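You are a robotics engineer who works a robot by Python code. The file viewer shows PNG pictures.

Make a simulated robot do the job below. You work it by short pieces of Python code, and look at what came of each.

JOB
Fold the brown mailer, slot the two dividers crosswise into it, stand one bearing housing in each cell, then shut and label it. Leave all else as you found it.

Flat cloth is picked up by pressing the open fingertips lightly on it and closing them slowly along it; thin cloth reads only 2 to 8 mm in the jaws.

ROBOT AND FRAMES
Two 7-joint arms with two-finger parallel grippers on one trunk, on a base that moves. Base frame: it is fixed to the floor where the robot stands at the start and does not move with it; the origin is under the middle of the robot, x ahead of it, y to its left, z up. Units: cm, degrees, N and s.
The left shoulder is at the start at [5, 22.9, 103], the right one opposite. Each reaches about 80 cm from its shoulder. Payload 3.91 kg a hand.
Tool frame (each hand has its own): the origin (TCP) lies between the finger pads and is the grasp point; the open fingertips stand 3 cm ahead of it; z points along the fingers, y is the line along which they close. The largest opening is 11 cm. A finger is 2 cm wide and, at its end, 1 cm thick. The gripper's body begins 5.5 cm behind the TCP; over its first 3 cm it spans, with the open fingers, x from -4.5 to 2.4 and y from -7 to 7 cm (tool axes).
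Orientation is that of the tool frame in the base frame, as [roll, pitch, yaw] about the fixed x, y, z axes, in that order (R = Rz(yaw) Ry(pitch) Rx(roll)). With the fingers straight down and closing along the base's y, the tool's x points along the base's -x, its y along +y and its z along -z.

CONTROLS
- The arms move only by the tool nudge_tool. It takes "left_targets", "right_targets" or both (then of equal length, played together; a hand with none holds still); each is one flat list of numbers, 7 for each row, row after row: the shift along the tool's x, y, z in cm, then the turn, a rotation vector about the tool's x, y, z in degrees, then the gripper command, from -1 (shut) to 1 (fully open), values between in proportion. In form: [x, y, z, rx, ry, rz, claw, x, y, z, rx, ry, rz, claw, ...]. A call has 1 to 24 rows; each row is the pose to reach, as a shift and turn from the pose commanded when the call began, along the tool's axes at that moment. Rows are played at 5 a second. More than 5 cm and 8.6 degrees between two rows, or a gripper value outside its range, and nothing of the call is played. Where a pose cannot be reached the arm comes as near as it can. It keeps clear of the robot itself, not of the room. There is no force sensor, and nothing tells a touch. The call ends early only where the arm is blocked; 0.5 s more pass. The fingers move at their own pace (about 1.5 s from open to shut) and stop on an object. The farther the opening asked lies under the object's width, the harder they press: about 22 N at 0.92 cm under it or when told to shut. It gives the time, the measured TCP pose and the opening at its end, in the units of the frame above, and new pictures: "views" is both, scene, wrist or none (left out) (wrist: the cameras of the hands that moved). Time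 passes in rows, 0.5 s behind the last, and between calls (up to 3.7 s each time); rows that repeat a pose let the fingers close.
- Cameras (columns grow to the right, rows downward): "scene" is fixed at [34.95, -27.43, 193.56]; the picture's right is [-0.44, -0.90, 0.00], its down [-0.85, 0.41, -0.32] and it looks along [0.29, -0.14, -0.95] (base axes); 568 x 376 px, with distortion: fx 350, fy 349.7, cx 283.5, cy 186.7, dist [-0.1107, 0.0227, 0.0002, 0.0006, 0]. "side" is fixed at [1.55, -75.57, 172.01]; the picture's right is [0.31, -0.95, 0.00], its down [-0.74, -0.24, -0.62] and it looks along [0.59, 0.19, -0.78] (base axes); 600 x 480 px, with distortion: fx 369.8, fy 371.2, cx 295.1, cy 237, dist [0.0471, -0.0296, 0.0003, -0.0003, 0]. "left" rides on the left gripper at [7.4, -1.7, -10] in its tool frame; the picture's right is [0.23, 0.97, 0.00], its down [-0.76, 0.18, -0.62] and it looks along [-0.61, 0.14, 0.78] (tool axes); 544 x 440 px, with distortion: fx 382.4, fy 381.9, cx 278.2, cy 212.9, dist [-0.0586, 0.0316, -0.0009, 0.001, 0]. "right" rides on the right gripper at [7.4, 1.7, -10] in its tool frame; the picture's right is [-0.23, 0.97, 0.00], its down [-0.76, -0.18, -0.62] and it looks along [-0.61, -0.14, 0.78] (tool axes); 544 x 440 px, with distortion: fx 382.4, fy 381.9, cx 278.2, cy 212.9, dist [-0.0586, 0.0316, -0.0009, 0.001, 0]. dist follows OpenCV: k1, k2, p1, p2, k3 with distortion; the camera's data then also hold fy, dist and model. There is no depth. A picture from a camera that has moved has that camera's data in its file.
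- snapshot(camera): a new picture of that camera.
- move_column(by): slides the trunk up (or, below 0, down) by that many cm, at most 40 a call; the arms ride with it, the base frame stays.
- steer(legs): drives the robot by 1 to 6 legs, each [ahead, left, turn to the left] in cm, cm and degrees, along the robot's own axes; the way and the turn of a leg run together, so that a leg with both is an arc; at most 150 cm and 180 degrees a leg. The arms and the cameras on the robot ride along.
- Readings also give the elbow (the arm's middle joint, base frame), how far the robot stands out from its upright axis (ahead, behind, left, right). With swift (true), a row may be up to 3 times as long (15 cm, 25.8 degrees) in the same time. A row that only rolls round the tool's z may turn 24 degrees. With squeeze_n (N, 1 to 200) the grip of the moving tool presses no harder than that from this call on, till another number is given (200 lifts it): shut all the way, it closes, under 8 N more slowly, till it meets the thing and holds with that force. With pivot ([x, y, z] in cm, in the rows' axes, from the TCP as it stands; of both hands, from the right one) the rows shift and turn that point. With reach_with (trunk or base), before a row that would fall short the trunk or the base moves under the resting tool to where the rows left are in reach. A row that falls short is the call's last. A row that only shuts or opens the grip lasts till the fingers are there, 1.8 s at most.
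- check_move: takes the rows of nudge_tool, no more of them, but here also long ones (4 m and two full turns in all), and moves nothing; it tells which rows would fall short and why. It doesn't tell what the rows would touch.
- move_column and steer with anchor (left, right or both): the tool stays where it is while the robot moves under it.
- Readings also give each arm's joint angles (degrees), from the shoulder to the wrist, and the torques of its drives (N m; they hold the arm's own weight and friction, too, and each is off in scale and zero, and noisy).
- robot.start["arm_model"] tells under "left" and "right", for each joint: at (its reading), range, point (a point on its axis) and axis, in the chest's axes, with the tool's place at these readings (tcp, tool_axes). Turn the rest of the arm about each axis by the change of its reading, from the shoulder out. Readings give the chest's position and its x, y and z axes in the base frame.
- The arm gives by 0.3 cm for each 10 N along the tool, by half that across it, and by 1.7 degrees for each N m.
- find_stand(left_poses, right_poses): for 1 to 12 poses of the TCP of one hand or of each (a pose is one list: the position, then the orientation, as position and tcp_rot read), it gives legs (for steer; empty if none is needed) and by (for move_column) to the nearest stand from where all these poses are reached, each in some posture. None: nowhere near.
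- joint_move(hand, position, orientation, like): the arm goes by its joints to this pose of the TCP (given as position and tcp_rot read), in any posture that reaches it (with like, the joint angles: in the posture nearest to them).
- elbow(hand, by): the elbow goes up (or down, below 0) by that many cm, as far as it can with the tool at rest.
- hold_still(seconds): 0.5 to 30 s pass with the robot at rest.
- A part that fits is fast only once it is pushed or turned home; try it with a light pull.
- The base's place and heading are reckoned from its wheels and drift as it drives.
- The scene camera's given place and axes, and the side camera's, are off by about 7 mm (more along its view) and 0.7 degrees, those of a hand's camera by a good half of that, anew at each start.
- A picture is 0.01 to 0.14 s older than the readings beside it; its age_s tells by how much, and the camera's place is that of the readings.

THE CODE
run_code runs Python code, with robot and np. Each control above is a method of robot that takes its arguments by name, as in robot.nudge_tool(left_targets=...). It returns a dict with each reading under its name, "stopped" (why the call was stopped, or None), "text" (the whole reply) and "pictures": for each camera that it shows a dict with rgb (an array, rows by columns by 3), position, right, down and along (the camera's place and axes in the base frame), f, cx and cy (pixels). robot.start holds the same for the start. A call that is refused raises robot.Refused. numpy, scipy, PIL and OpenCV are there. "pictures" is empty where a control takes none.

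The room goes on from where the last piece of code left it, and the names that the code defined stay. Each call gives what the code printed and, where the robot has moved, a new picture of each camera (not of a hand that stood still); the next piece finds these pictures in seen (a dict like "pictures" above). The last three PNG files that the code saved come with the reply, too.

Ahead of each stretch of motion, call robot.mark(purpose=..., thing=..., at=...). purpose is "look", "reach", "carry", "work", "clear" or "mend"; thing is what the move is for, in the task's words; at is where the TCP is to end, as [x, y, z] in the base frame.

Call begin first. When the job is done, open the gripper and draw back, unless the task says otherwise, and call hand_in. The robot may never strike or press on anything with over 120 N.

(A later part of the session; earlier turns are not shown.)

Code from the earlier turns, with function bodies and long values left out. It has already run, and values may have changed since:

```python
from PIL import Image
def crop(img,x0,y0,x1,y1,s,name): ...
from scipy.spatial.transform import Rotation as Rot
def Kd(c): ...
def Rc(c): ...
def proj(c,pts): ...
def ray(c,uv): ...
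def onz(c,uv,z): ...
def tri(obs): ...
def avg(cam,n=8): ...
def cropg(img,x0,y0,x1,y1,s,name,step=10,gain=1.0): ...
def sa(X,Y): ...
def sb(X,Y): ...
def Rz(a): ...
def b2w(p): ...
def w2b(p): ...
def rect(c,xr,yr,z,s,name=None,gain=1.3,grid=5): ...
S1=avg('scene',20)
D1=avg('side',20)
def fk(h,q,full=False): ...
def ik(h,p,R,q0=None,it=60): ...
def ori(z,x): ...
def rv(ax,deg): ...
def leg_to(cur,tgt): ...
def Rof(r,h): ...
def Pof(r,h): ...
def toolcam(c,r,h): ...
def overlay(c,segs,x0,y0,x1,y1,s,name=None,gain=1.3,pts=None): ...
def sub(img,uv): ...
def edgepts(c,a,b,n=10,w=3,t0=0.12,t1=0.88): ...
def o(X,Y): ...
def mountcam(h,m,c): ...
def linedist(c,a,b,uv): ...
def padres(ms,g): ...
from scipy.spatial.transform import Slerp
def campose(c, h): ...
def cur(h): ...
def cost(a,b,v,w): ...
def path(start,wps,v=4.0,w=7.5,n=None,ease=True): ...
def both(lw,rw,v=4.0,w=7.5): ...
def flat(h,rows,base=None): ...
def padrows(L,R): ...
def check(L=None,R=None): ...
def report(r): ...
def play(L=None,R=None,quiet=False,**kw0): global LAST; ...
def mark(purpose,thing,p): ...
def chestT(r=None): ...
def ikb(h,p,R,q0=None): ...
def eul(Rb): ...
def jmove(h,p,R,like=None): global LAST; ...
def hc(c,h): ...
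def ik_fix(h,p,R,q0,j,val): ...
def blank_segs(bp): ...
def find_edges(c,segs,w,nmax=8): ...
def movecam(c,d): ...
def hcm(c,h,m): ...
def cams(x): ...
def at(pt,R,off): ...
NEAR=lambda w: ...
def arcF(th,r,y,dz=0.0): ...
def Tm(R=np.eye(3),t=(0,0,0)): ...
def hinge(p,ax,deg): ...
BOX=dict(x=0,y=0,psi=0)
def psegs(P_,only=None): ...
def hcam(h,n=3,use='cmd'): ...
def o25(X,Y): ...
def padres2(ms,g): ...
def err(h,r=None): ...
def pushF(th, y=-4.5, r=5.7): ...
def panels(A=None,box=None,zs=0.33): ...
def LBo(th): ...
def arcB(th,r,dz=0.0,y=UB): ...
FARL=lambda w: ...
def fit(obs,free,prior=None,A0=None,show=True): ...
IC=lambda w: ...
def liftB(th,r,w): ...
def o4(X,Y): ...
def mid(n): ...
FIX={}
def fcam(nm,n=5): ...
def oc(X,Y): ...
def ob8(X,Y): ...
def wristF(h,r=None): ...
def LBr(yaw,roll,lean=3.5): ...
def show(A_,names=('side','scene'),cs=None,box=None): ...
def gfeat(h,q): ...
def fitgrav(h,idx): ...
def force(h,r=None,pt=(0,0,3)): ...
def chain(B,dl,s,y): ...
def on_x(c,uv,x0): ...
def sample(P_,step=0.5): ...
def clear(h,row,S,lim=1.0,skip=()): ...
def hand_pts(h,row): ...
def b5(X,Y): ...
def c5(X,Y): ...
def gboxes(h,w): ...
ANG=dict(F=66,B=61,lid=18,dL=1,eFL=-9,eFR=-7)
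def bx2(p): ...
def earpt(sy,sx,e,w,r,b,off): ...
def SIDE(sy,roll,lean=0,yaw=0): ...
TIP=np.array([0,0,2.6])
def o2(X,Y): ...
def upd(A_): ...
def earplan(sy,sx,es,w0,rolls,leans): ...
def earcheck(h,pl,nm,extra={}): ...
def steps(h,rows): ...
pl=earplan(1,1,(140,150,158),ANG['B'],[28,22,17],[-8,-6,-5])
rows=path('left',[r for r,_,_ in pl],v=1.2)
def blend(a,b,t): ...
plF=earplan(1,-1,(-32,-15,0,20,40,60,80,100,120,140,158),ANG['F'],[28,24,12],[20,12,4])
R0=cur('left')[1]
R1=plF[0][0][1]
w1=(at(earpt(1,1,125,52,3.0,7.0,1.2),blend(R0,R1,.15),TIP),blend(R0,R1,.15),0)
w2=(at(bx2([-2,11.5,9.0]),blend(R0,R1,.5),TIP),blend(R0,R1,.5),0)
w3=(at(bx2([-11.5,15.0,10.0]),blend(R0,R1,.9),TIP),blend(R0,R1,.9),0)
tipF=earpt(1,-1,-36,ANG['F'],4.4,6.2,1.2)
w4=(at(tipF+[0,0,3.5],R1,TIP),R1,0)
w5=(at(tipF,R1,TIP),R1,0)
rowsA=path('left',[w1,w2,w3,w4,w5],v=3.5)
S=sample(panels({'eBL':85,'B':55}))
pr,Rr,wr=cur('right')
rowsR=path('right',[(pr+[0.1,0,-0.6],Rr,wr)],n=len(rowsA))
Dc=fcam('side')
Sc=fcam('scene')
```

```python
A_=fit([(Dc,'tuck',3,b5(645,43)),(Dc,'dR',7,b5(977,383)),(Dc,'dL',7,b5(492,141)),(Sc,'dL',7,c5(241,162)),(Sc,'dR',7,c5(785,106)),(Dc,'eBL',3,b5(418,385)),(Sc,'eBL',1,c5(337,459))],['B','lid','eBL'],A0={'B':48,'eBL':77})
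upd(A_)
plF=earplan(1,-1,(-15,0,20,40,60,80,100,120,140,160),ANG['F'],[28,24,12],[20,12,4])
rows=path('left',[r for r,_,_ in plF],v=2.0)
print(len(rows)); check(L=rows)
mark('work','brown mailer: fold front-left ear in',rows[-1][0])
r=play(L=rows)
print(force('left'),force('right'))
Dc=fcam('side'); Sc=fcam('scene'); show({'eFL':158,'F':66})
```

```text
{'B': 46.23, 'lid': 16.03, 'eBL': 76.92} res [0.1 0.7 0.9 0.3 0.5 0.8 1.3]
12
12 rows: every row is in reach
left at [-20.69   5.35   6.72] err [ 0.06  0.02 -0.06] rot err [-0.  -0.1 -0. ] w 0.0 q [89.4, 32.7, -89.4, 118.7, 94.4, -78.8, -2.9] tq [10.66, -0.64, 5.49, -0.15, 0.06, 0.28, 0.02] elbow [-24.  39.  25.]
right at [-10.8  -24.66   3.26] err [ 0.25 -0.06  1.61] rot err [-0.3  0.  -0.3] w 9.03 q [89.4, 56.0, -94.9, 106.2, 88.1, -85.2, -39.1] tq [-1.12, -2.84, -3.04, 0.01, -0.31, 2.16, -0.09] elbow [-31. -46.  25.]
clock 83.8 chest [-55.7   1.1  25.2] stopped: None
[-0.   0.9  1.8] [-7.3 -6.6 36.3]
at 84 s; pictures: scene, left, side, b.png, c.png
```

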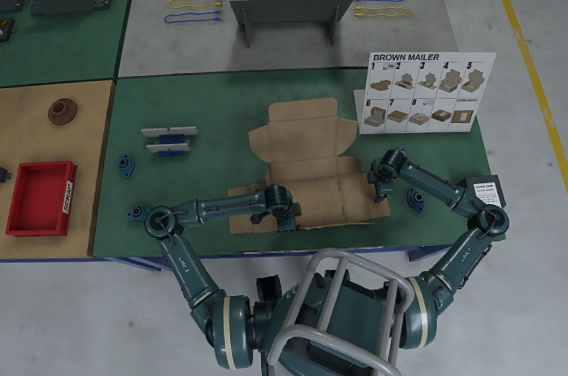

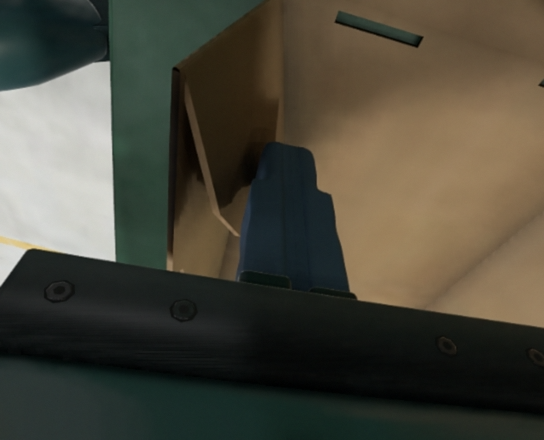

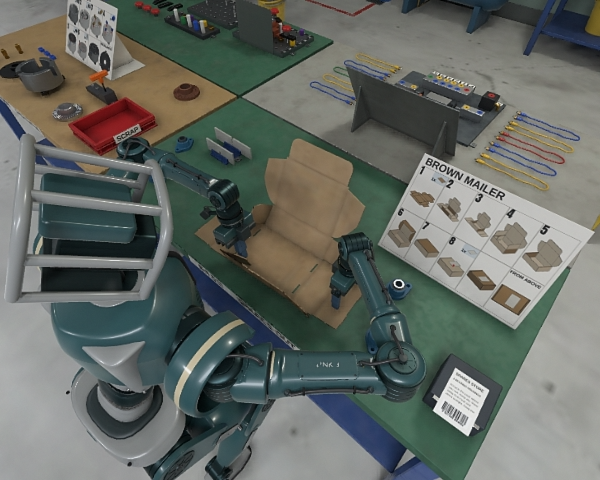

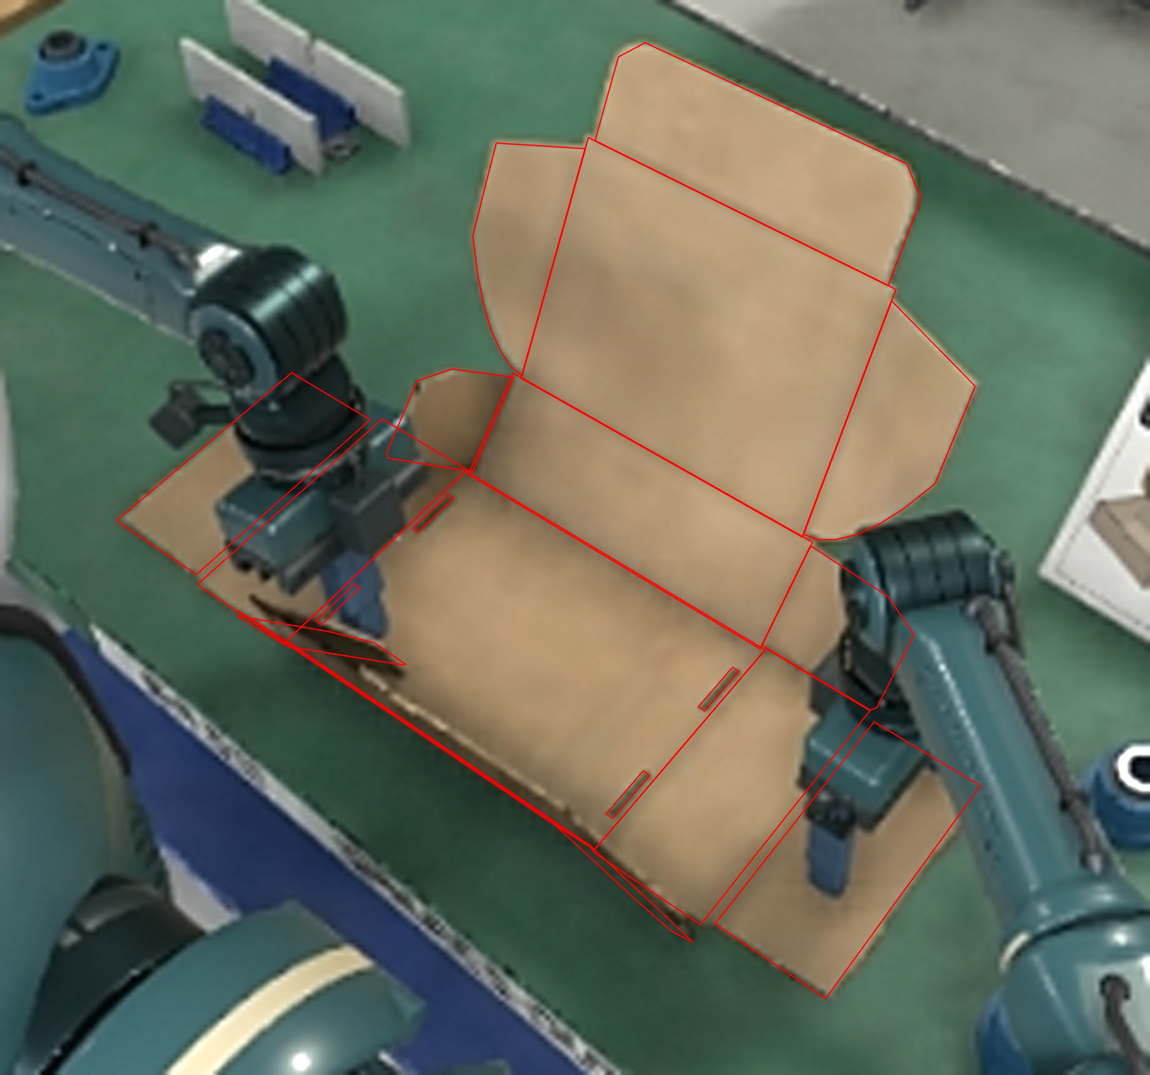

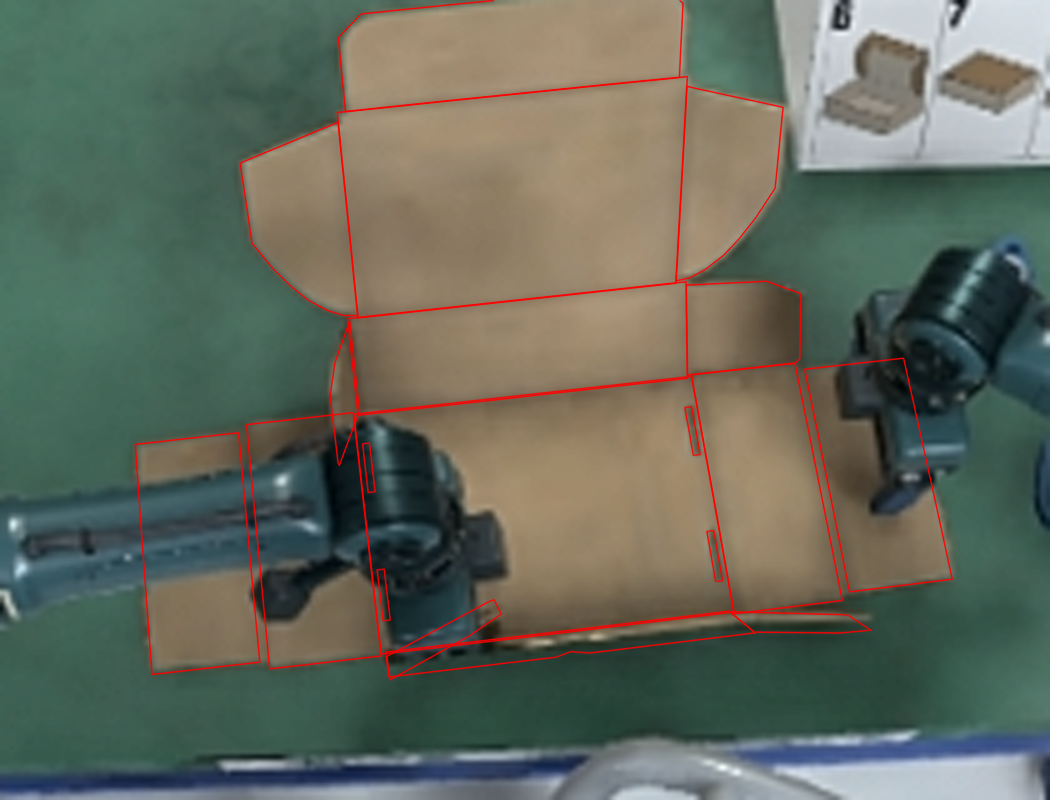

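```python
ANG['eFL']=80
for rolls,leans in (([40,34,20],[-15,-8,-5]),([45,36,20],[-10,-5,0]),([48,38,18],[-20,-5,0])):
    print(rolls,leans)
    pl=earplan(-1,1,(-25,-10,5,20,40,60,80,100,120,140,160),ANG['B'],rolls,leans)
    for row,e,w_ in pl:
        S=sample(panels({'B':w_,'eBR':max(e,0)}))
        q,er,_,el,mg=ikb('right',row[0],row[1]); print(e,row[0].round(1),'margin',round(mg),round(er,1),el.round(0),clear('right',row,S,2.2,skip=('base',)))
```

```text
[40, 34, 20] [-15, -8, -5]
-25 [ -0.3 -19.    2.6] margin 48 0.0 [-31. -44.  14.] f+/eBR:-0.7 f-/eBR:0.3 low:1.3
-10 [ -1.5 -19.8   3.3] margin 48 0.0 [-32. -45.  15.] f+/eBR:-0.7 f-/eBR:-0.5 low:2.0
5 [ -2.9 -20.2   4.2] margin 48 0.0 [-33. -46.  16.] f+/eBR:-0.4 f-/eBR:-0.6 f+/sR:2.1 low:3.1
20 [ -4.6 -20.2   5.2] margin 48 0.0 [-34. -47.  17.] f+/eBR:-0.3 f-/eBR:-0.3 f+/sR:1.7 f-/sR:2.2
40 [ -6.  -19.5   6.4] margin 46 0.0 [-34. -47.  18.] f+/eBR:-0.1 f-/eBR:0.3
60 [ -7.1 -18.1   7.5] margin 44 0.0 [-33. -47.  19.] f+/eBR:0.1 f-/eBR:0.4
80 [ -7.7 -16.2   8.4] margin 41 0.0 [-32. -46.  20.] f+/eBR:0.2 f-/eBR:0.3
100 [ -7.7 -14.1   8.9] margin 41 0.0 [-30. -45.  21.] f+/eBR:0.3 f-/eBR:0.2
120 [ -7.2 -11.9   8.8] margin 41 0.0 [-28. -43.  22.] f+/eBR:0.4 f-/eBR:0.3
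140 [-6.3 -9.9  8.1] margin 40 0.0 [-26. -41.  22.] f+/eBR:0.7 f-/eBR:0.2
160 [-5.2 -8.4  7. ] margin 39 0.0 [-25. -39.  22.] f-/B:1.8 f+/eBR:0.9 f-/eBR:0.4
[45, 36, 20] [-10, -5, 0]
-25 [ -0.1 -19.2   2.5] margin 42 0.0 [-31. -42.  13.] f+/eBR:-0.4 f-/eBR:0.8 low:0.4
-10 [ -1.3 -20.    3.2] margin 42 0.0 [-32. -43.  14.] f+/eBR:-0.6 f-/eBR:-0.2 low:1.1
5 [ -2.8 -20.4   4.1] margin 42 0.0 [-33. -45.  15.] f+/eBR:-0.3 f-/eBR:-0.6 f+/sR:2.0 low:2.2
20 [ -4.4 -20.3   5.1] margin 43 0.0 [-33. -46.  16.] f+/eBR:-0.5 f-/eBR:-0.0 f+/sR:1.7 f-/sR:2.1 low:3.8
40 [ -5.9 -19.6   6.3] margin 43 0.0 [-33. -46.  18.] f+/eBR:-0.0 f-/eBR:0.5
60 [ -7.  -18.2   7.5] margin 42 0.0 [-33. -46.  19.] f+/eBR:0.1 f-/eBR:0.3
80 [ -7.5 -16.3   8.4] margin 41 0.0 [-31. -46.  20.] f+/eBR:0.1 f-/eBR:0.3
100 [ -7.5 -14.1   8.8] margin 40 0.0 [-30. -44.  21.] f+/eBR:0.3 f-/eBR:0.2
120 [ -7.  -11.9   8.8] margin 38 0.0 [-28. -42.  22.] f+/eBR:0.4 f-/eBR:0.3
140 [-6.1 -9.9  8.1] margin 37 0.0 [-26. -40.  22.] f+/eBR:0.7 f-/eBR:0.2
160 [-5.  -8.4  7. ] margin 36 0.0 [-24. -38.  22.] f-/B:1.8 f+/eBR:0.9 f-/eBR:0.3
[48, 38, 18] [-20, -5, 0]
-25 [ -0.4 -19.3   2.3] margin 48 0.0 [-33. -43.  11.] f+/eBR:-0.3 f-/eBR:0.3 rail/iR:1.4 low:-1.1
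-10 [ -1.6 -20.1   3. ] margin 49 0.0 [-34. -44.  12.] f+/eBR:-0.5 f-/eBR:-0.4 rail/iR:2.1 low:-0.4
5 [ -3.  -20.5   4. ] margin 49 0.0 [-35. -46.  13.] f+/eBR:-0.4 f-/eBR:-0.6 f+/sR:2.1 low:0.9
20 [ -4.6 -20.4   4.9] margin 49 0.0 [-35. -47.  15.] f+/eBR:-0.3 f-/eBR:-0.1 f+/sR:1.6 f-/sR:2.2 low:2.6
40 [ -6.  -19.7   6.2] margin 46 0.0 [-34. -47.  17.] f+/eBR:0.0 f-/eBR:0.5
60 [ -7.  -18.3   7.4] margin 42 0.0 [-33. -46.  18.] f+/eBR:0.1 f-/eBR:0.3
80 [ -7.5 -16.4   8.3] margin 41 0.0 [-32. -46.  20.] f+/eBR:0.1 f-/eBR:0.3
100 [ -7.5 -14.1   8.8] margin 40 0.0 [-30. -44.  21.] f+/eBR:0.3 f-/eBR:0.2
120 [ -7.  -11.9   8.8] margin 38 0.0 [-27. -42.  22.] f+/eBR:0.4 f-/eBR:0.3
140 [-6.1 -9.9  8.2] margin 37 0.0 [-25. -40.  23.] f+/eBR:0.7 f-/eBR:0.2
160 [-5.  -8.3  7. ] margin 35 0.0 [-24. -37.  23.] f-/B:1.8 f+/eBR:0.9 f-/eBR:0.3
at 84 s; pictures: none, as the robot has not moved
```

```python
a=rect(movecam(S1,FIX['scene']),(-28,16),(-50,-14),1.0,14,None,1.8)
b=rect(movecam(D1,FIX['side']),(-28,16),(-50,-14),1.0,14,None,1.6)
c=rect(Dc,(-28,16),(-50,-14),1.0,14,None,1.6)
Image.fromarray(np.hstack([a,b,c])).save('a.png')
```

```text
at 84 s; pictures: a.png
```

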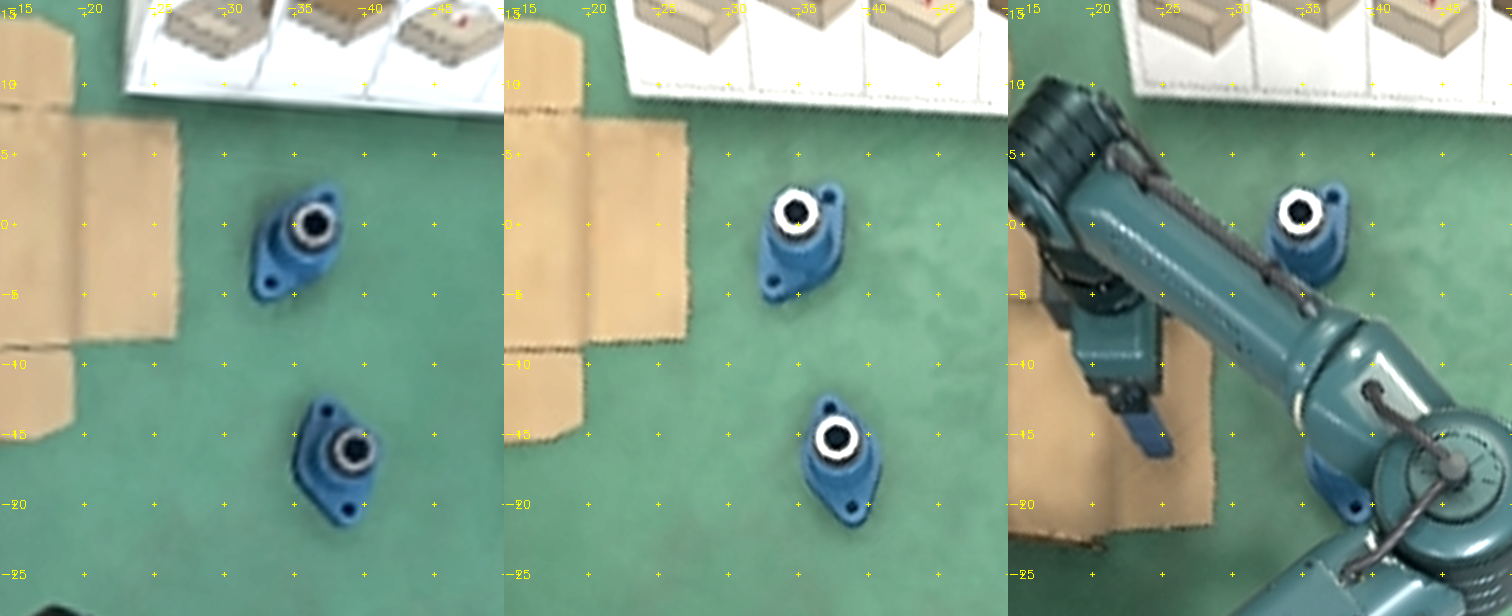

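```python
S1r=movecam(S1,FIX['scene']); D1r=movecam(D1,FIX['side'])
def tri2(c1,p1,c2,p2,z): return w2b(tri([(c1,proj(c1,b2w([*p1,z]))[0]),(c2,proj(c2,b2w([*p2,z]))[0])])[0] if isinstance(tri([(c1,proj(c1,b2w([*p1,z]))[0]),(c2,proj(c2,b2w([*p2,z]))[0])]),tuple) else tri([(c1,proj(c1,b2w([*p1,z]))[0]),(c2,proj(c2,b2w([*p2,z]))[0])]))
def rp(u,v,xr1,yr1,s): return (xr1-v/s,yr1-u/s)
for (u1,v1),(u2,v2) in (((314,224),(796-504,212)),((354,450),(837-504,437)),((327,197),(829-504,197)),((270,283),(773-504,282)),((327,411),(829-504,408)),((348,510),(852-504,507))):
    print(tri2(S1r,rp(u1,v1,16,-14,14),D1r,rp(u2,v2,16,-14,14),1.0).round(2))
HOUS={'H1':(-1.1,-35.2,-33),'H2':(-16.8,-38.05,13)}
def houspts(x,y,a,z0=0):
    t=np.linspace(0,2*np.pi,24,endpoint=False)
    P=[np.c_[4.75*np.cos(t),2.8*np.sin(t),np.full(24,1.1)],np.c_[2.4*np.cos(t),2.4*np.sin(t),np.full(24,2.8)],np.c_[1.6*np.cos(t),1.6*np.sin(t),np.full(24,3.9)],[[0,0,3.9]]]
    return np.vstack(P)@Rz(a).T+[x,y,z0]
def obst():
    o={k:houspts(*v) for k,v in HOUS.items()}
    o['board']=np.array([[9.8+(y+23)*0.055+0.3*z,y,z] for y in np.arange(-23,-60,-1.5) for z in np.arange(0,30,1.5)])
    return o
OB=obst()
for rolls,leans,r0 in (([28,30,20],[-12,-8,-5],5.2),([24,28,18],[-18,-10,-3],5.2),([32,32,18],[-12,-8,-3],5.5)):
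    print(rolls,leans)
    for e in (-25,-10,5,20,40,60,80,100,120,140,160):
        w_=ANG['B']+9*np.cos(np.radians(max(e,0)))*min(1,max(e,0)/15)
        R_=SIDE(-1,np.interp(e,[0,60,160],rolls),np.interp(e,[0,60,160],leans),BOX['psi']); rr=np.interp(e,[0,80],[r0,3.0])
        row=(at(earpt(-1,1,e,w_,rr,6.3,1.2),R_,TIP),R_,0)
        S={**sample(panels({'B':w_,'eBR':max(e,0)})),**OB}
        q,er,_,el,mg=ikb('right',row[0],row[1]); print(e,row[0].round(1),'margin',round(mg),round(er,1),clear('right',row,S,2.5,skip=('base',)))
```

```text
[ -1.18 -35.22   3.97]
[-16.83 -38.03   4.01]
[  1.81 -37.25   1.23]
[ -4.26 -33.23   1.16]
[-13.41 -37.23   1.38]
[-20.37 -38.84   1.15]
[28, 30, 20] [-12, -8, -5]
-25 [  0.6 -18.9   3.6] margin 44 0.0 f+/eBR:-0.1 f-/eBR:1.1 rail/dR:1.9 motor/dR:1.1 housing/dR:2.4 cam/H1:2.3
-10 [ -0.4 -19.8   4.6] margin 44 0.0 f+/eBR:-0.5 f-/eBR:0.4 rail/dR:2.1
5 [ -1.8 -20.2   5.9] margin 43 0.0 f+/eBR:-0.4 f-/eBR:-0.1
20 [ -3.7 -20.2   6.8] margin 43 0.0 f+/eBR:-0.3 f-/eBR:0.1
40 [ -5.6 -19.5   7.6] margin 43 0.0 f+/eBR:-0.1 f-/eBR:0.2
60 [ -7.  -18.2   8.3] margin 42 0.0 f+/eBR:0.1 f-/eBR:0.4
80 [ -8.  -16.2   8.7] margin 40 0.0 f+/eBR:0.2 f-/eBR:0.3
100 [ -7.9 -13.9   9.2] margin 40 0.0 f+/eBR:0.3 f-/eBR:0.2
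120 [ -7.4 -11.6   9.1] margin 40 0.0 f+/eBR:0.5 f-/eBR:0.1
140 [-6.5 -9.6  8.3] margin 39 0.0 f+/eBR:0.6 f-/eBR:0.3
160 [-5.3 -8.   7.1] margin 39 0.0 f-/B:2.0 f+/eBR:0.9 f-/eBR:0.4
[24, 28, 18] [-18, -10, -3]
-25 [  0.4 -18.8   3.6] margin 49 0.0 f+/eBR:-0.5 f-/eBR:0.7 rail/dR:1.1 motor/dR:1.8 housing/dR:1.7
-10 [ -0.7 -19.6   4.6] margin 49 0.0 f+/eBR:-0.5 f-/eBR:0.1 rail/dR:1.5
5 [ -2.1 -20.    5.9] margin 47 0.0 f+/eBR:-0.4 f-/eBR:-0.2 rail/dR:2.0
20 [ -3.9 -20.1   6.9] margin 45 0.0 f+/eBR:-0.4 f-/eBR:-0.0 rail/dR:2.2
40 [ -5.7 -19.4   7.6] margin 43 0.0 f+/eBR:-0.2 f-/eBR:0.0
60 [ -7.1 -18.1   8.3] margin 41 0.0 f+/eBR:0.1 f-/eBR:0.4
80 [ -8.  -16.1   8.8] margin 39 0.0 f+/eBR:0.2 f-/eBR:0.3
100 [ -8.  -13.8   9.2] margin 40 0.0 f+/eBR:0.3 f-/eBR:0.2
120 [ -7.4 -11.6   9.1] margin 39 0.0 f+/eBR:0.5 f-/eBR:0.1
140 [-6.4 -9.5  8.4] margin 38 0.0 f+/eBR:0.6 f-/eBR:0.3
160 [-5.2 -7.9  7.1] margin 37 0.0 f-/B:2.0 f+/eBR:0.8 f-/eBR:0.3
[32, 32, 18] [-12, -8, -3]
-25 [  0.9 -19.1   3.7] margin 44 0.0 f+/eBR:0.2 f-/eBR:1.4 rail/dR:2.4 motor/dR:1.2 cam/H1:1.4
-10 [ -0.2 -19.9   4.8] margin 44 0.0 f+/eBR:-0.3 f-/eBR:0.7 cam/H1:2.1
5 [ -1.6 -20.3   6. ] margin 43 0.0 f+/eBR:-0.4 f-/eBR:0.2
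20 [ -3.6 -20.3   6.9] margin 43 0.0 f+/eBR:-0.4 f-/eBR:0.2
40 [ -5.5 -19.6   7.7] margin 43 0.0 f+/eBR:-0.0 f-/eBR:0.3
60 [ -7.  -18.2   8.3] margin 43 0.0 f+/eBR:0.0 f-/eBR:0.4
80 [ -7.9 -16.2   8.7] margin 41 0.0 f+/eBR:0.2 f-/eBR:0.3
100 [ -7.9 -13.9   9.2] margin 40 0.0 f+/eBR:0.3 f-/eBR:0.2
120 [ -7.3 -11.6   9.1] margin 39 0.0 f+/eBR:0.5 f-/eBR:0.1
140 [-6.4 -9.5  8.4] margin 38 0.0 f+/eBR:0.6 f-/eBR:0.3
160 [-5.2 -7.9  7.1] margin 37 0.0 f-/B:2.0 f+/eBR:0.8 f-/eBR:0.3
at 84 s; pictures: none, as the robot has not moved
```

```python
def earplan2(sy,sx,es,w0,rolls,leans,yaws,rs,bs,dwk=9):
    out=[]
    for e in es:
        w_=w0+dwk*np.cos(np.radians(max(e,0)))*min(1,max(e,0)/15)
        f=lambda a: np.interp(e,[0,70,160],a)
        R_=SIDE(sy,f(rolls),f(leans),BOX['psi']+f(yaws))
        out.append(((at(earpt(sy,sx,e,w_,f(rs),f(bs),1.2),R_,TIP),R_,0),e,w_))
    return out
for args in (([28,28,16],[-4,-4,-3],[-25,-12,0],[4.8,3.2,3],[6.9,6.3,5.9]),([26,26,16],[-8,-4,-3],[-30,-15,0],[4.8,3.2,3],[6.9,6.3,5.9])):
    pl=earplan2(-1,1,(-28,-10,5,20,40,60,80,100,120,140,160),ANG['B'],*args)
    for row,e,w_ in pl:
        S={**sample(panels({'B':w_,'eBR':max(e,0)})),**OB}
        q,er,_,el,mg=ikb('right',row[0],row[1]); print(e,row[0].round(1),'margin',round(mg),round(er,1),clear('right',row,S,3,skip=('base',)))
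```

```text
-28 [  0.6 -19.1   3. ] margin 48 0.0 f+/eBR:-0.2 f-/eBR:1.2 motor/dR:0.7
-10 [ -0.8 -20.2   4.3] margin 47 0.0 f+/eBR:-0.5 f-/eBR:0.5 motor/dR:2.1
5 [ -2.3 -20.6   5.6] margin 46 0.0 f+/eBR:-0.4 f-/eBR:0.0
20 [ -4.2 -20.4   6.7] margin 45 0.0 f+/eBR:-0.3 f-/eBR:0.1
40 [ -6.  -19.6   7.6] margin 42 0.0 f+/eBR:-0.2 f-/eBR:0.2
60 [ -7.3 -18.1   8.3] margin 39 0.0 f+/eBR:0.0 f-/eBR:0.5
80 [ -7.9 -16.1   8.9] margin 39 0.0 f+/eBR:0.1 f-/eBR:0.4
100 [ -7.8 -13.8   9.2] margin 40 0.0 f+/eBR:0.2 f-/eBR:0.2
120 [ -7.2 -11.6   9. ] margin 38 0.0 f+/eBR:0.3 f-/eBR:0.3
140 [-6.2 -9.7  8.3] margin 37 0.0 f+/eBR:0.6 f-/eBR:0.2
160 [-5.1 -8.2  7. ] margin 36 0.0 f+/B:2.4 f-/B:1.9 f+/eBR:0.9 f-/eBR:0.3
-28 [  0.4 -18.9   3. ] margin 49 0.0 f+/eBR:-0.6 f-/eBR:0.7 rail/dR:2.8 motor/dR:0.4
-10 [ -1.  -20.    4.3] margin 48 0.0 f+/eBR:-0.3 f-/eBR:0.2 motor/dR:2.1
5 [ -2.5 -20.4   5.7] margin 45 0.0 f+/eBR:-0.4 f-/eBR:-0.2
20 [ -4.3 -20.3   6.7] margin 41 0.0 f+/eBR:-0.4 f-/eBR:0.0
40 [ -6.1 -19.4   7.6] margin 39 0.0 f+/eBR:-0.2 f-/eBR:0.1
60 [ -7.4 -18.    8.3] margin 38 0.0 f+/eBR:-0.0 f-/eBR:0.5
80 [ -7.9 -16.    8.9] margin 38 0.0 f+/eBR:0.0 f-/eBR:0.4
100 [ -7.8 -13.8   9.3] margin 39 0.0 f+/eBR:0.2 f-/eBR:0.3
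120 [ -7.2 -11.6   9.1] margin 38 0.0 f+/eBR:0.3 f-/eBR:0.3
140 [-6.2 -9.7  8.3] margin 37 0.0 f+/eBR:0.6 f-/eBR:0.2
160 [-5.1 -8.2  7. ] margin 36 0.0 f+/B:2.4 f-/B:1.9 f+/eBR:0.9 f-/eBR:0.3
at 84 s; pictures: none, as the robot has not moved
```

```python
def clr(h,row,S,parts=None):
    p,R,w=row; res={}
    for n,pts in S.items():
        q=(pts-p)@R
        for nm,lo,hi in gboxes(h,w):
            d=np.maximum(np.array(lo)-q,q-np.array(hi)); sd=(np.linalg.norm(np.maximum(d,0),axis=1)+np.minimum(d.max(1),0)).min()
            res[(nm,n)]=min(res.get((nm,n),99),sd)
    return res
def lowest(h,row,fingers=False):
    p,R,w=row
    return min((p+R@np.array([x,y,z]))[2] for nm,lo,hi in gboxes(h,w) if (nm[0]=='f')==fingers for x in (lo[0],hi[0]) for y in (lo[1],hi[1]) for z in (lo[2],hi[2]))
Sall={**sample(panels()),**OB}; Ssub={k:Sall[k] for k in ('eBR','dR','lid','H1','H2','board','iR','sR')}
def startrow(x):
    R_=SIDE(-1,x[0],x[1],BOX['psi']+x[2]); return (at(earpt(-1,1,0,ANG['B'],x[3],7.1,x[4]),R_,TIP),R_,0)
def score(x):
    row=startrow(x); c=clr('right',row,Ssub)
    e_=min(v for (a,b),v in c.items() if a[0]=='f' and b=='eBR'); o=min(v for (a,b),v in c.items() if not(a[0]=='f' and b in('eBR',)))
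    return min(o,lowest('right',row)-1,lowest('right',row,True)+1.2)-5*max(0,0.35-e_)
from scipy.optimize import differential_evolution
s=differential_evolution(lambda x:-score(x),[(20,50),(-20,15),(-40,10),(3.5,5.2),(1.2,4.5)],maxiter=25,popsize=10,seed=1,polish=False)
print(s.x.round(1),-s.fun); row=startrow(s.x); print(row[0],clear('right',row,Sall,3.5),lowest('right',row),lowest('right',row,True),ikb('right',row[0],row[1])[3:])
```

```text
[ 31.7  14.8 -22.8   5.2   2. ] 2.589241763865917
[ -0.13373805 -21.11185395   4.73426423] f+/eBR:0.3 f-/eBR:1.3 motor/dR:2.8 cam/H1:2.9 6.234665558988617 1.450223718375602 (array([-28.16658548, -42.10686621,  18.2169303 ]), np.float64(33.254173352077984))
at 84 s; pictures: none, as the robot has not moved
```

```python
plB=earplan2(-1,1,(0,20,40,60,80,100,120,140,162),ANG['B'],[32,29,16],[12,-2,-3],[-22,-12,0],[5.0,3.2,3],[6.9,6.3,5.9])
for row,e,w_ in plB:
    S={**sample(panels({'B':w_,'eBR':max(e,0)})),**OB}
    q,er,_,el,mg=ikb('right',row[0],row[1]); print(e,row[0].round(1),'margin',round(mg),round(er,1),clear('right',row,S,3,skip=('base',)))
rowS=startrow([32,13,-22,5.1,2.1])
# left hold
RH=SIDE(1,7,0,BOX['psi']); wH=8
hold=(at(bx2([-0.5,6.0,0.33]),RH,[-1,0,3.05]),RH,wH)
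print(hold[0],clear('left',hold,Sall,3,skip=('base',)),lowest('left',hold,True))
HP={'L':hand_pts('left',hold)}
print([clear('right',row,HP,6) for row,e,w_ in plB[-3:]])
Rl=cur('left')[1]
lw=[(bx2([-3.0,7.6,7.0]),blend(Rl,RH,.4),0),(bx2([0.6,6.2,6.4]),RH,2.0),(hold[0]+[0.3,0,1.2],RH,wH),(hold[0]+[0,0,-1.3],RH,wH)]
rowsL=path('left',lw,v=1.6)
for row in rowsL: print(row[0].round(1),round(row[2],1),clear('left',row,Sall,2,skip=('base',)))
```

```text
0 [ -0.9 -20.9   5.1] margin 36 0.0 f+/eBR:-0.5 f-/eBR:0.5 motor/dR:2.9
20 [ -3.7 -20.7   6.7] margin 38 0.0 f+/eBR:-0.3 f-/eBR:0.6 motor/dR:2.9
40 [ -5.6 -19.7   7.6] margin 40 0.0 f+/eBR:-0.0 f-/eBR:0.5
60 [ -7.1 -18.2   8.3] margin 42 0.0 f+/eBR:0.0 f-/eBR:0.5
80 [ -7.8 -16.1   8.9] margin 40 0.0 f+/eBR:0.1 f-/eBR:0.4
100 [ -7.7 -13.9   9.2] margin 39 0.0 f+/eBR:0.2 f-/eBR:0.2
120 [ -7.1 -11.6   9. ] margin 38 0.0 f+/eBR:0.3 f-/eBR:0.3
140 [-6.2 -9.7  8.3] margin 37 0.0 f+/eBR:0.6 f-/eBR:0.2
162 [-5.  -8.1  6.9] margin 36 0.0 f+/B:2.2 f-/B:1.7 rail/lid:3.0 f+/eBR:0.9 f-/eBR:0.4 rail/dR:3.0
[-14.63053123   5.97158771   3.23539642] f-/F:2.8 rail/eFL:1.6 rail/eBL:2.5 housing/eBL:2.8 0.05648492864046517
['', '', '']
[-20.    5.6   6.9] 0.0 
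[-18.5   6.1   7. ] 0.0 
[-16.9   6.1   7. ] 0.1 
[-15.4   5.7   6.9] 0.8 
[-14.    5.1   6.7] 1.5 
[-13.8   5.4   5.6] 4.9 
[-14.4   6.    4.3] 8.0 
[-14.6   6.    2.7] 8.0 rail/eFL:1.5
[-14.6   6.    1.9] 8.0 rail/eFL:1.4
at 84 s; pictures: none, as the robot has not moved
```

```python
RH=SIDE(1,0,0,BOX['psi']); wH=8
hold=(bx2([-0.3,6.2,3.35]),RH,wH)
lw=[(bx2([-3.0,7.6,7.0]),blend(Rl,RH,.4),0),(bx2([0.6,6.6,6.4]),RH,2.0),(hold[0]+[0.2,0,1.2],RH,wH),(hold[0]+[0,0,-1.2],RH,wH)]
rowsL=path('left',lw,v=1.6)
pr,Rr,wr=cur('right')
pre=(rowS[0]+[0,-3.2,0.6],rowS[1],0)
rw=path('right',[(pr+[0.3,-0.1,3.6],Rr,7),((pr+pre[0])/2+[0,-0.8,3.6],blend(Rr,pre[1],.55),2),pre,rowS],v=3.0)
rowsR=[cur('right')]*4+rw
rowsL=rowsL+[rowsL[-1]]*(len(rowsR)-len(rowsL))
for row in rowsR[4:]: print(row[0].round(1),round(row[2],1),clear('right',row,Sall,2.5),round(lowest('right',row,True),1))
print(len(rowsL),len(rowsR)); check(L=rowsL,R=rowsR)
```

```text
[-11.  -24.6   3.1] 8.3 f+/iR:-0.3 f-/iR:-0.3 0.0
[-10.6 -24.7   5.5] 6.6 f+/iR:2.1 f-/iR:2.1 2.4
[ -9.3 -24.9   6.4] 5.0  3.1
[ -7.3 -25.2   6.9] 3.4  3.5
[ -5.3 -25.2   7. ] 1.9  3.6
[ -2.6 -25.1   6.4] 1.1 f+/eBR:2.4 f-/eBR:2.5 3.0
[ -0.4 -24.6   5.5] 0.3 f+/eBR:1.5 2.1
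[ -0.1 -22.6   4.8] 0.0 f+/eBR:0.8 f-/eBR:1.8 1.5
[ -0.1 -21.1   4.6] 0.0 f+/eBR:0.2 f-/eBR:1.3 1.3
13 13
13 rows: every row is in reach
at 84 s; pictures: scene, side
```

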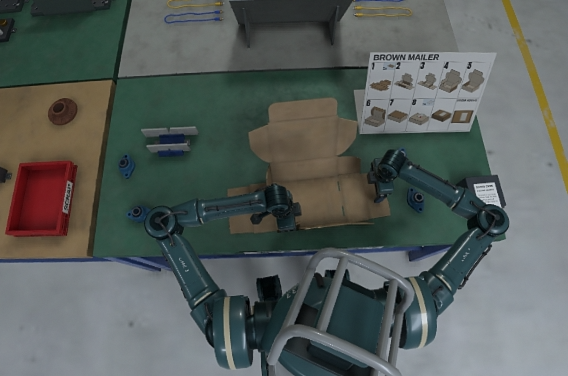

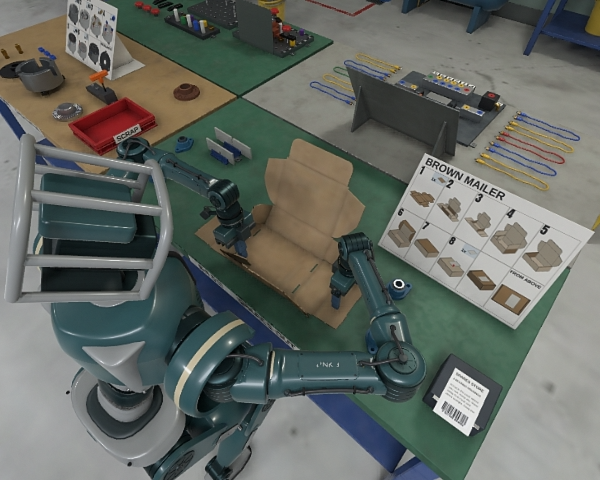

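```python
lw=[(bx2([-3.0,7.3,7.0]),blend(Rl,RH,.4),0),(bx2([1.0,6.0,6.6]),RH,0)]
rowsL=path('left',lw,v=2.2,ease=False)
n1=len(rowsL)
rowsL+= [(p,R,wH) for p,R,_ in path(rowsL[-1],[(hold[0]+[0.2,0,1.2],RH,wH),(hold[0]+[0,0,-1.2],RH,wH)],n=7)]
rw[0]=(rw[0][0],rw[0][1],9)
rowsR=[cur('right')]*(n1+1)+rw
mark('reach','brown mailer: back-right ear (left hand holds the floor)',rowsR[-1][0])
r=play(L=rowsL,R=rowsR)
print(force('left'),force('right'))
Dc=fcam('side'); Sc=fcam('scene'); show({})
```

```text
left at [-14.12   4.69   3.25] err [ 0.28 -0.12  1.1 ] rot err [ 0.2 -0.1 -0.3] w 8.04 q [89.9, 22.0, -96.1, 102.4, 88.6, -84.2, -8.7] tq [3.3, -1.92, -1.78, 0.06, -0.14, 0.95, -0.01] elbow [-21.  34.  25.]
right at [ -0.28 -21.01   4.57] err [-0.14  0.09 -0.01] rot err [-0.2 -0.1 -0.1] w 0.0 q [80.7, 47.3, -84.8, 73.5, 116.0, -72.2, -45.1] tq [13.96, 1.99, 5.53, 0.44, 0.56, 0.21, 0.02] elbow [-28. -43.  22.]
clock 87.2 chest [-55.7   0.9  25.7] stopped: None
[-1.3  4.2 28.7] [ 0.1 -0.2 -0.2]
at 87 s; pictures: scene, right, left, side, b.png, c.png
```

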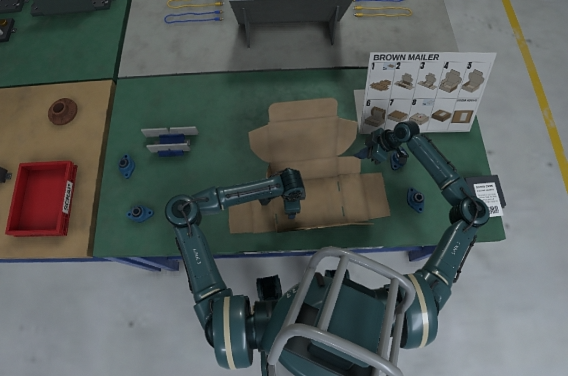

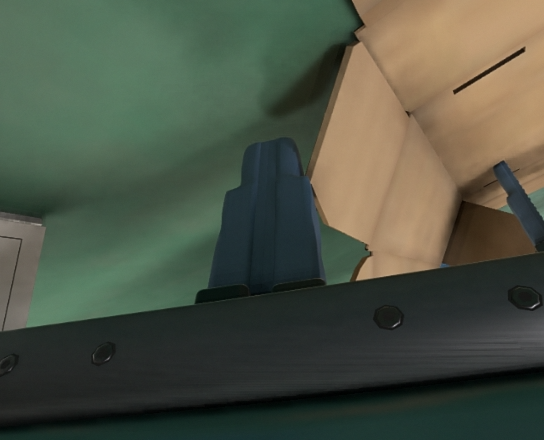

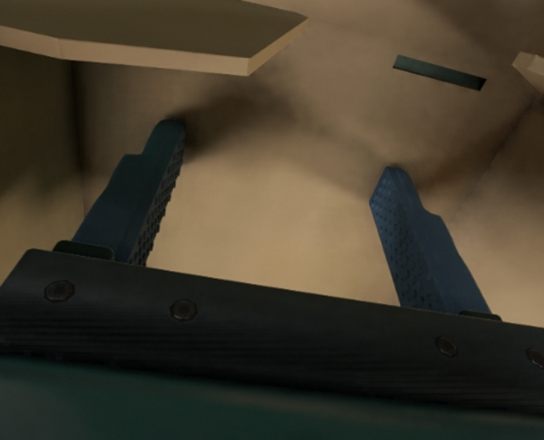

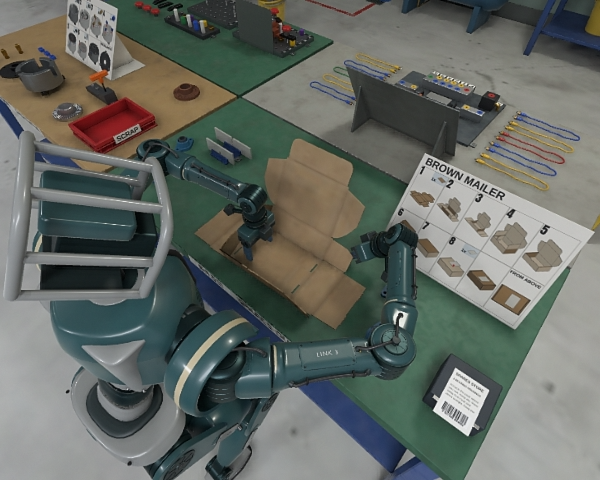

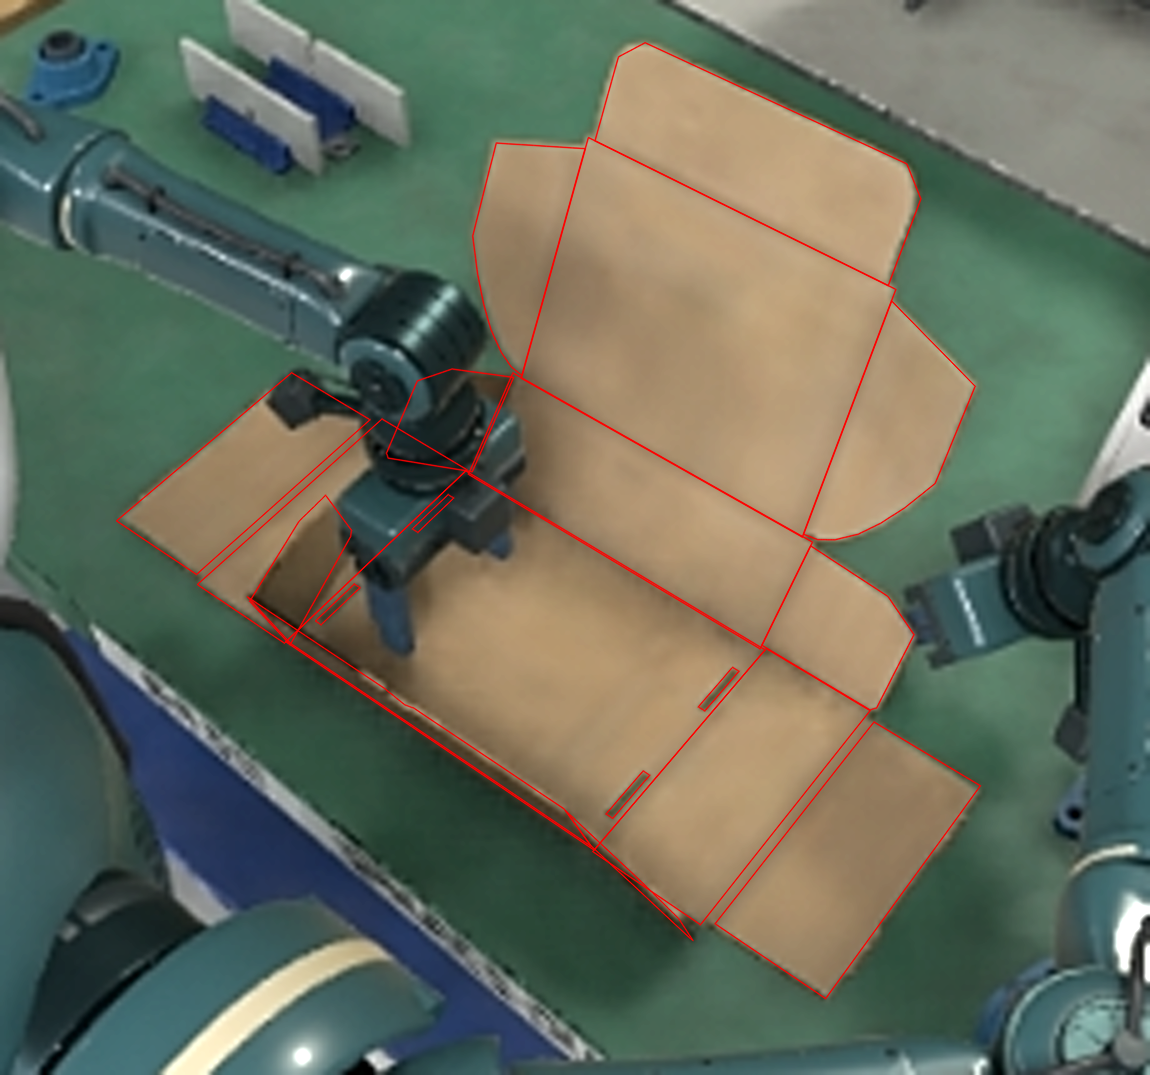

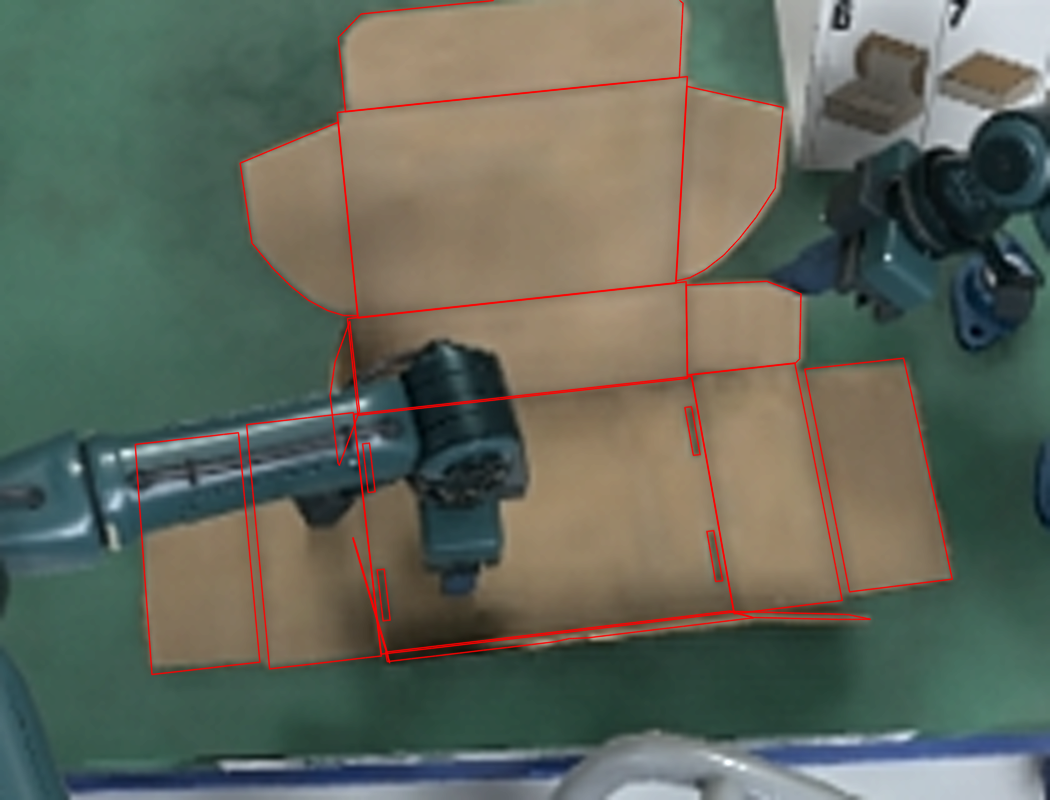

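```python
rows=path('right',[r for r,_,_ in plB],v=2.0)
print(len(rows)); 
mark('work','brown mailer: fold back-right ear in',rows[-1][0])
r=play(R=rows)
print(force('left'),force('right'))
Dc=fcam('side'); Sc=fcam('scene'); show({'eBR':162,'B':42})
```

```text
12
left at [-14.12   4.69   3.25] err [ 0.28 -0.12  1.1 ] rot err [ 0.2 -0.1 -0.3] w 8.04 q [90.2, 22.1, -95.8, 102.5, 88.9, -84.6, -8.7] tq [3.25, -1.55, -1.51, 0.35, -0.14, 0.93, 0.04] elbow [-21.  34.  25.]
right at [-5.02 -8.07  6.81] err [-0.03  0.05 -0.07] rot err [ 0.  -0.2 -0.2] w 0.0 q [90.1, 34.1, -90.6, 91.4, 96.5, -74.6, -34.7] tq [13.75, 0.92, 5.53, 0.31, 0.08, 0.39, 0.05] elbow [-24. -38.  25.]
clock 90.0 chest [-55.5   1.   25.3] stopped: None
[-1.3  4.1 27.8] [-0.5 -0.7  1. ]
at 90 s; pictures: scene, right, side, b.png, c.png
```

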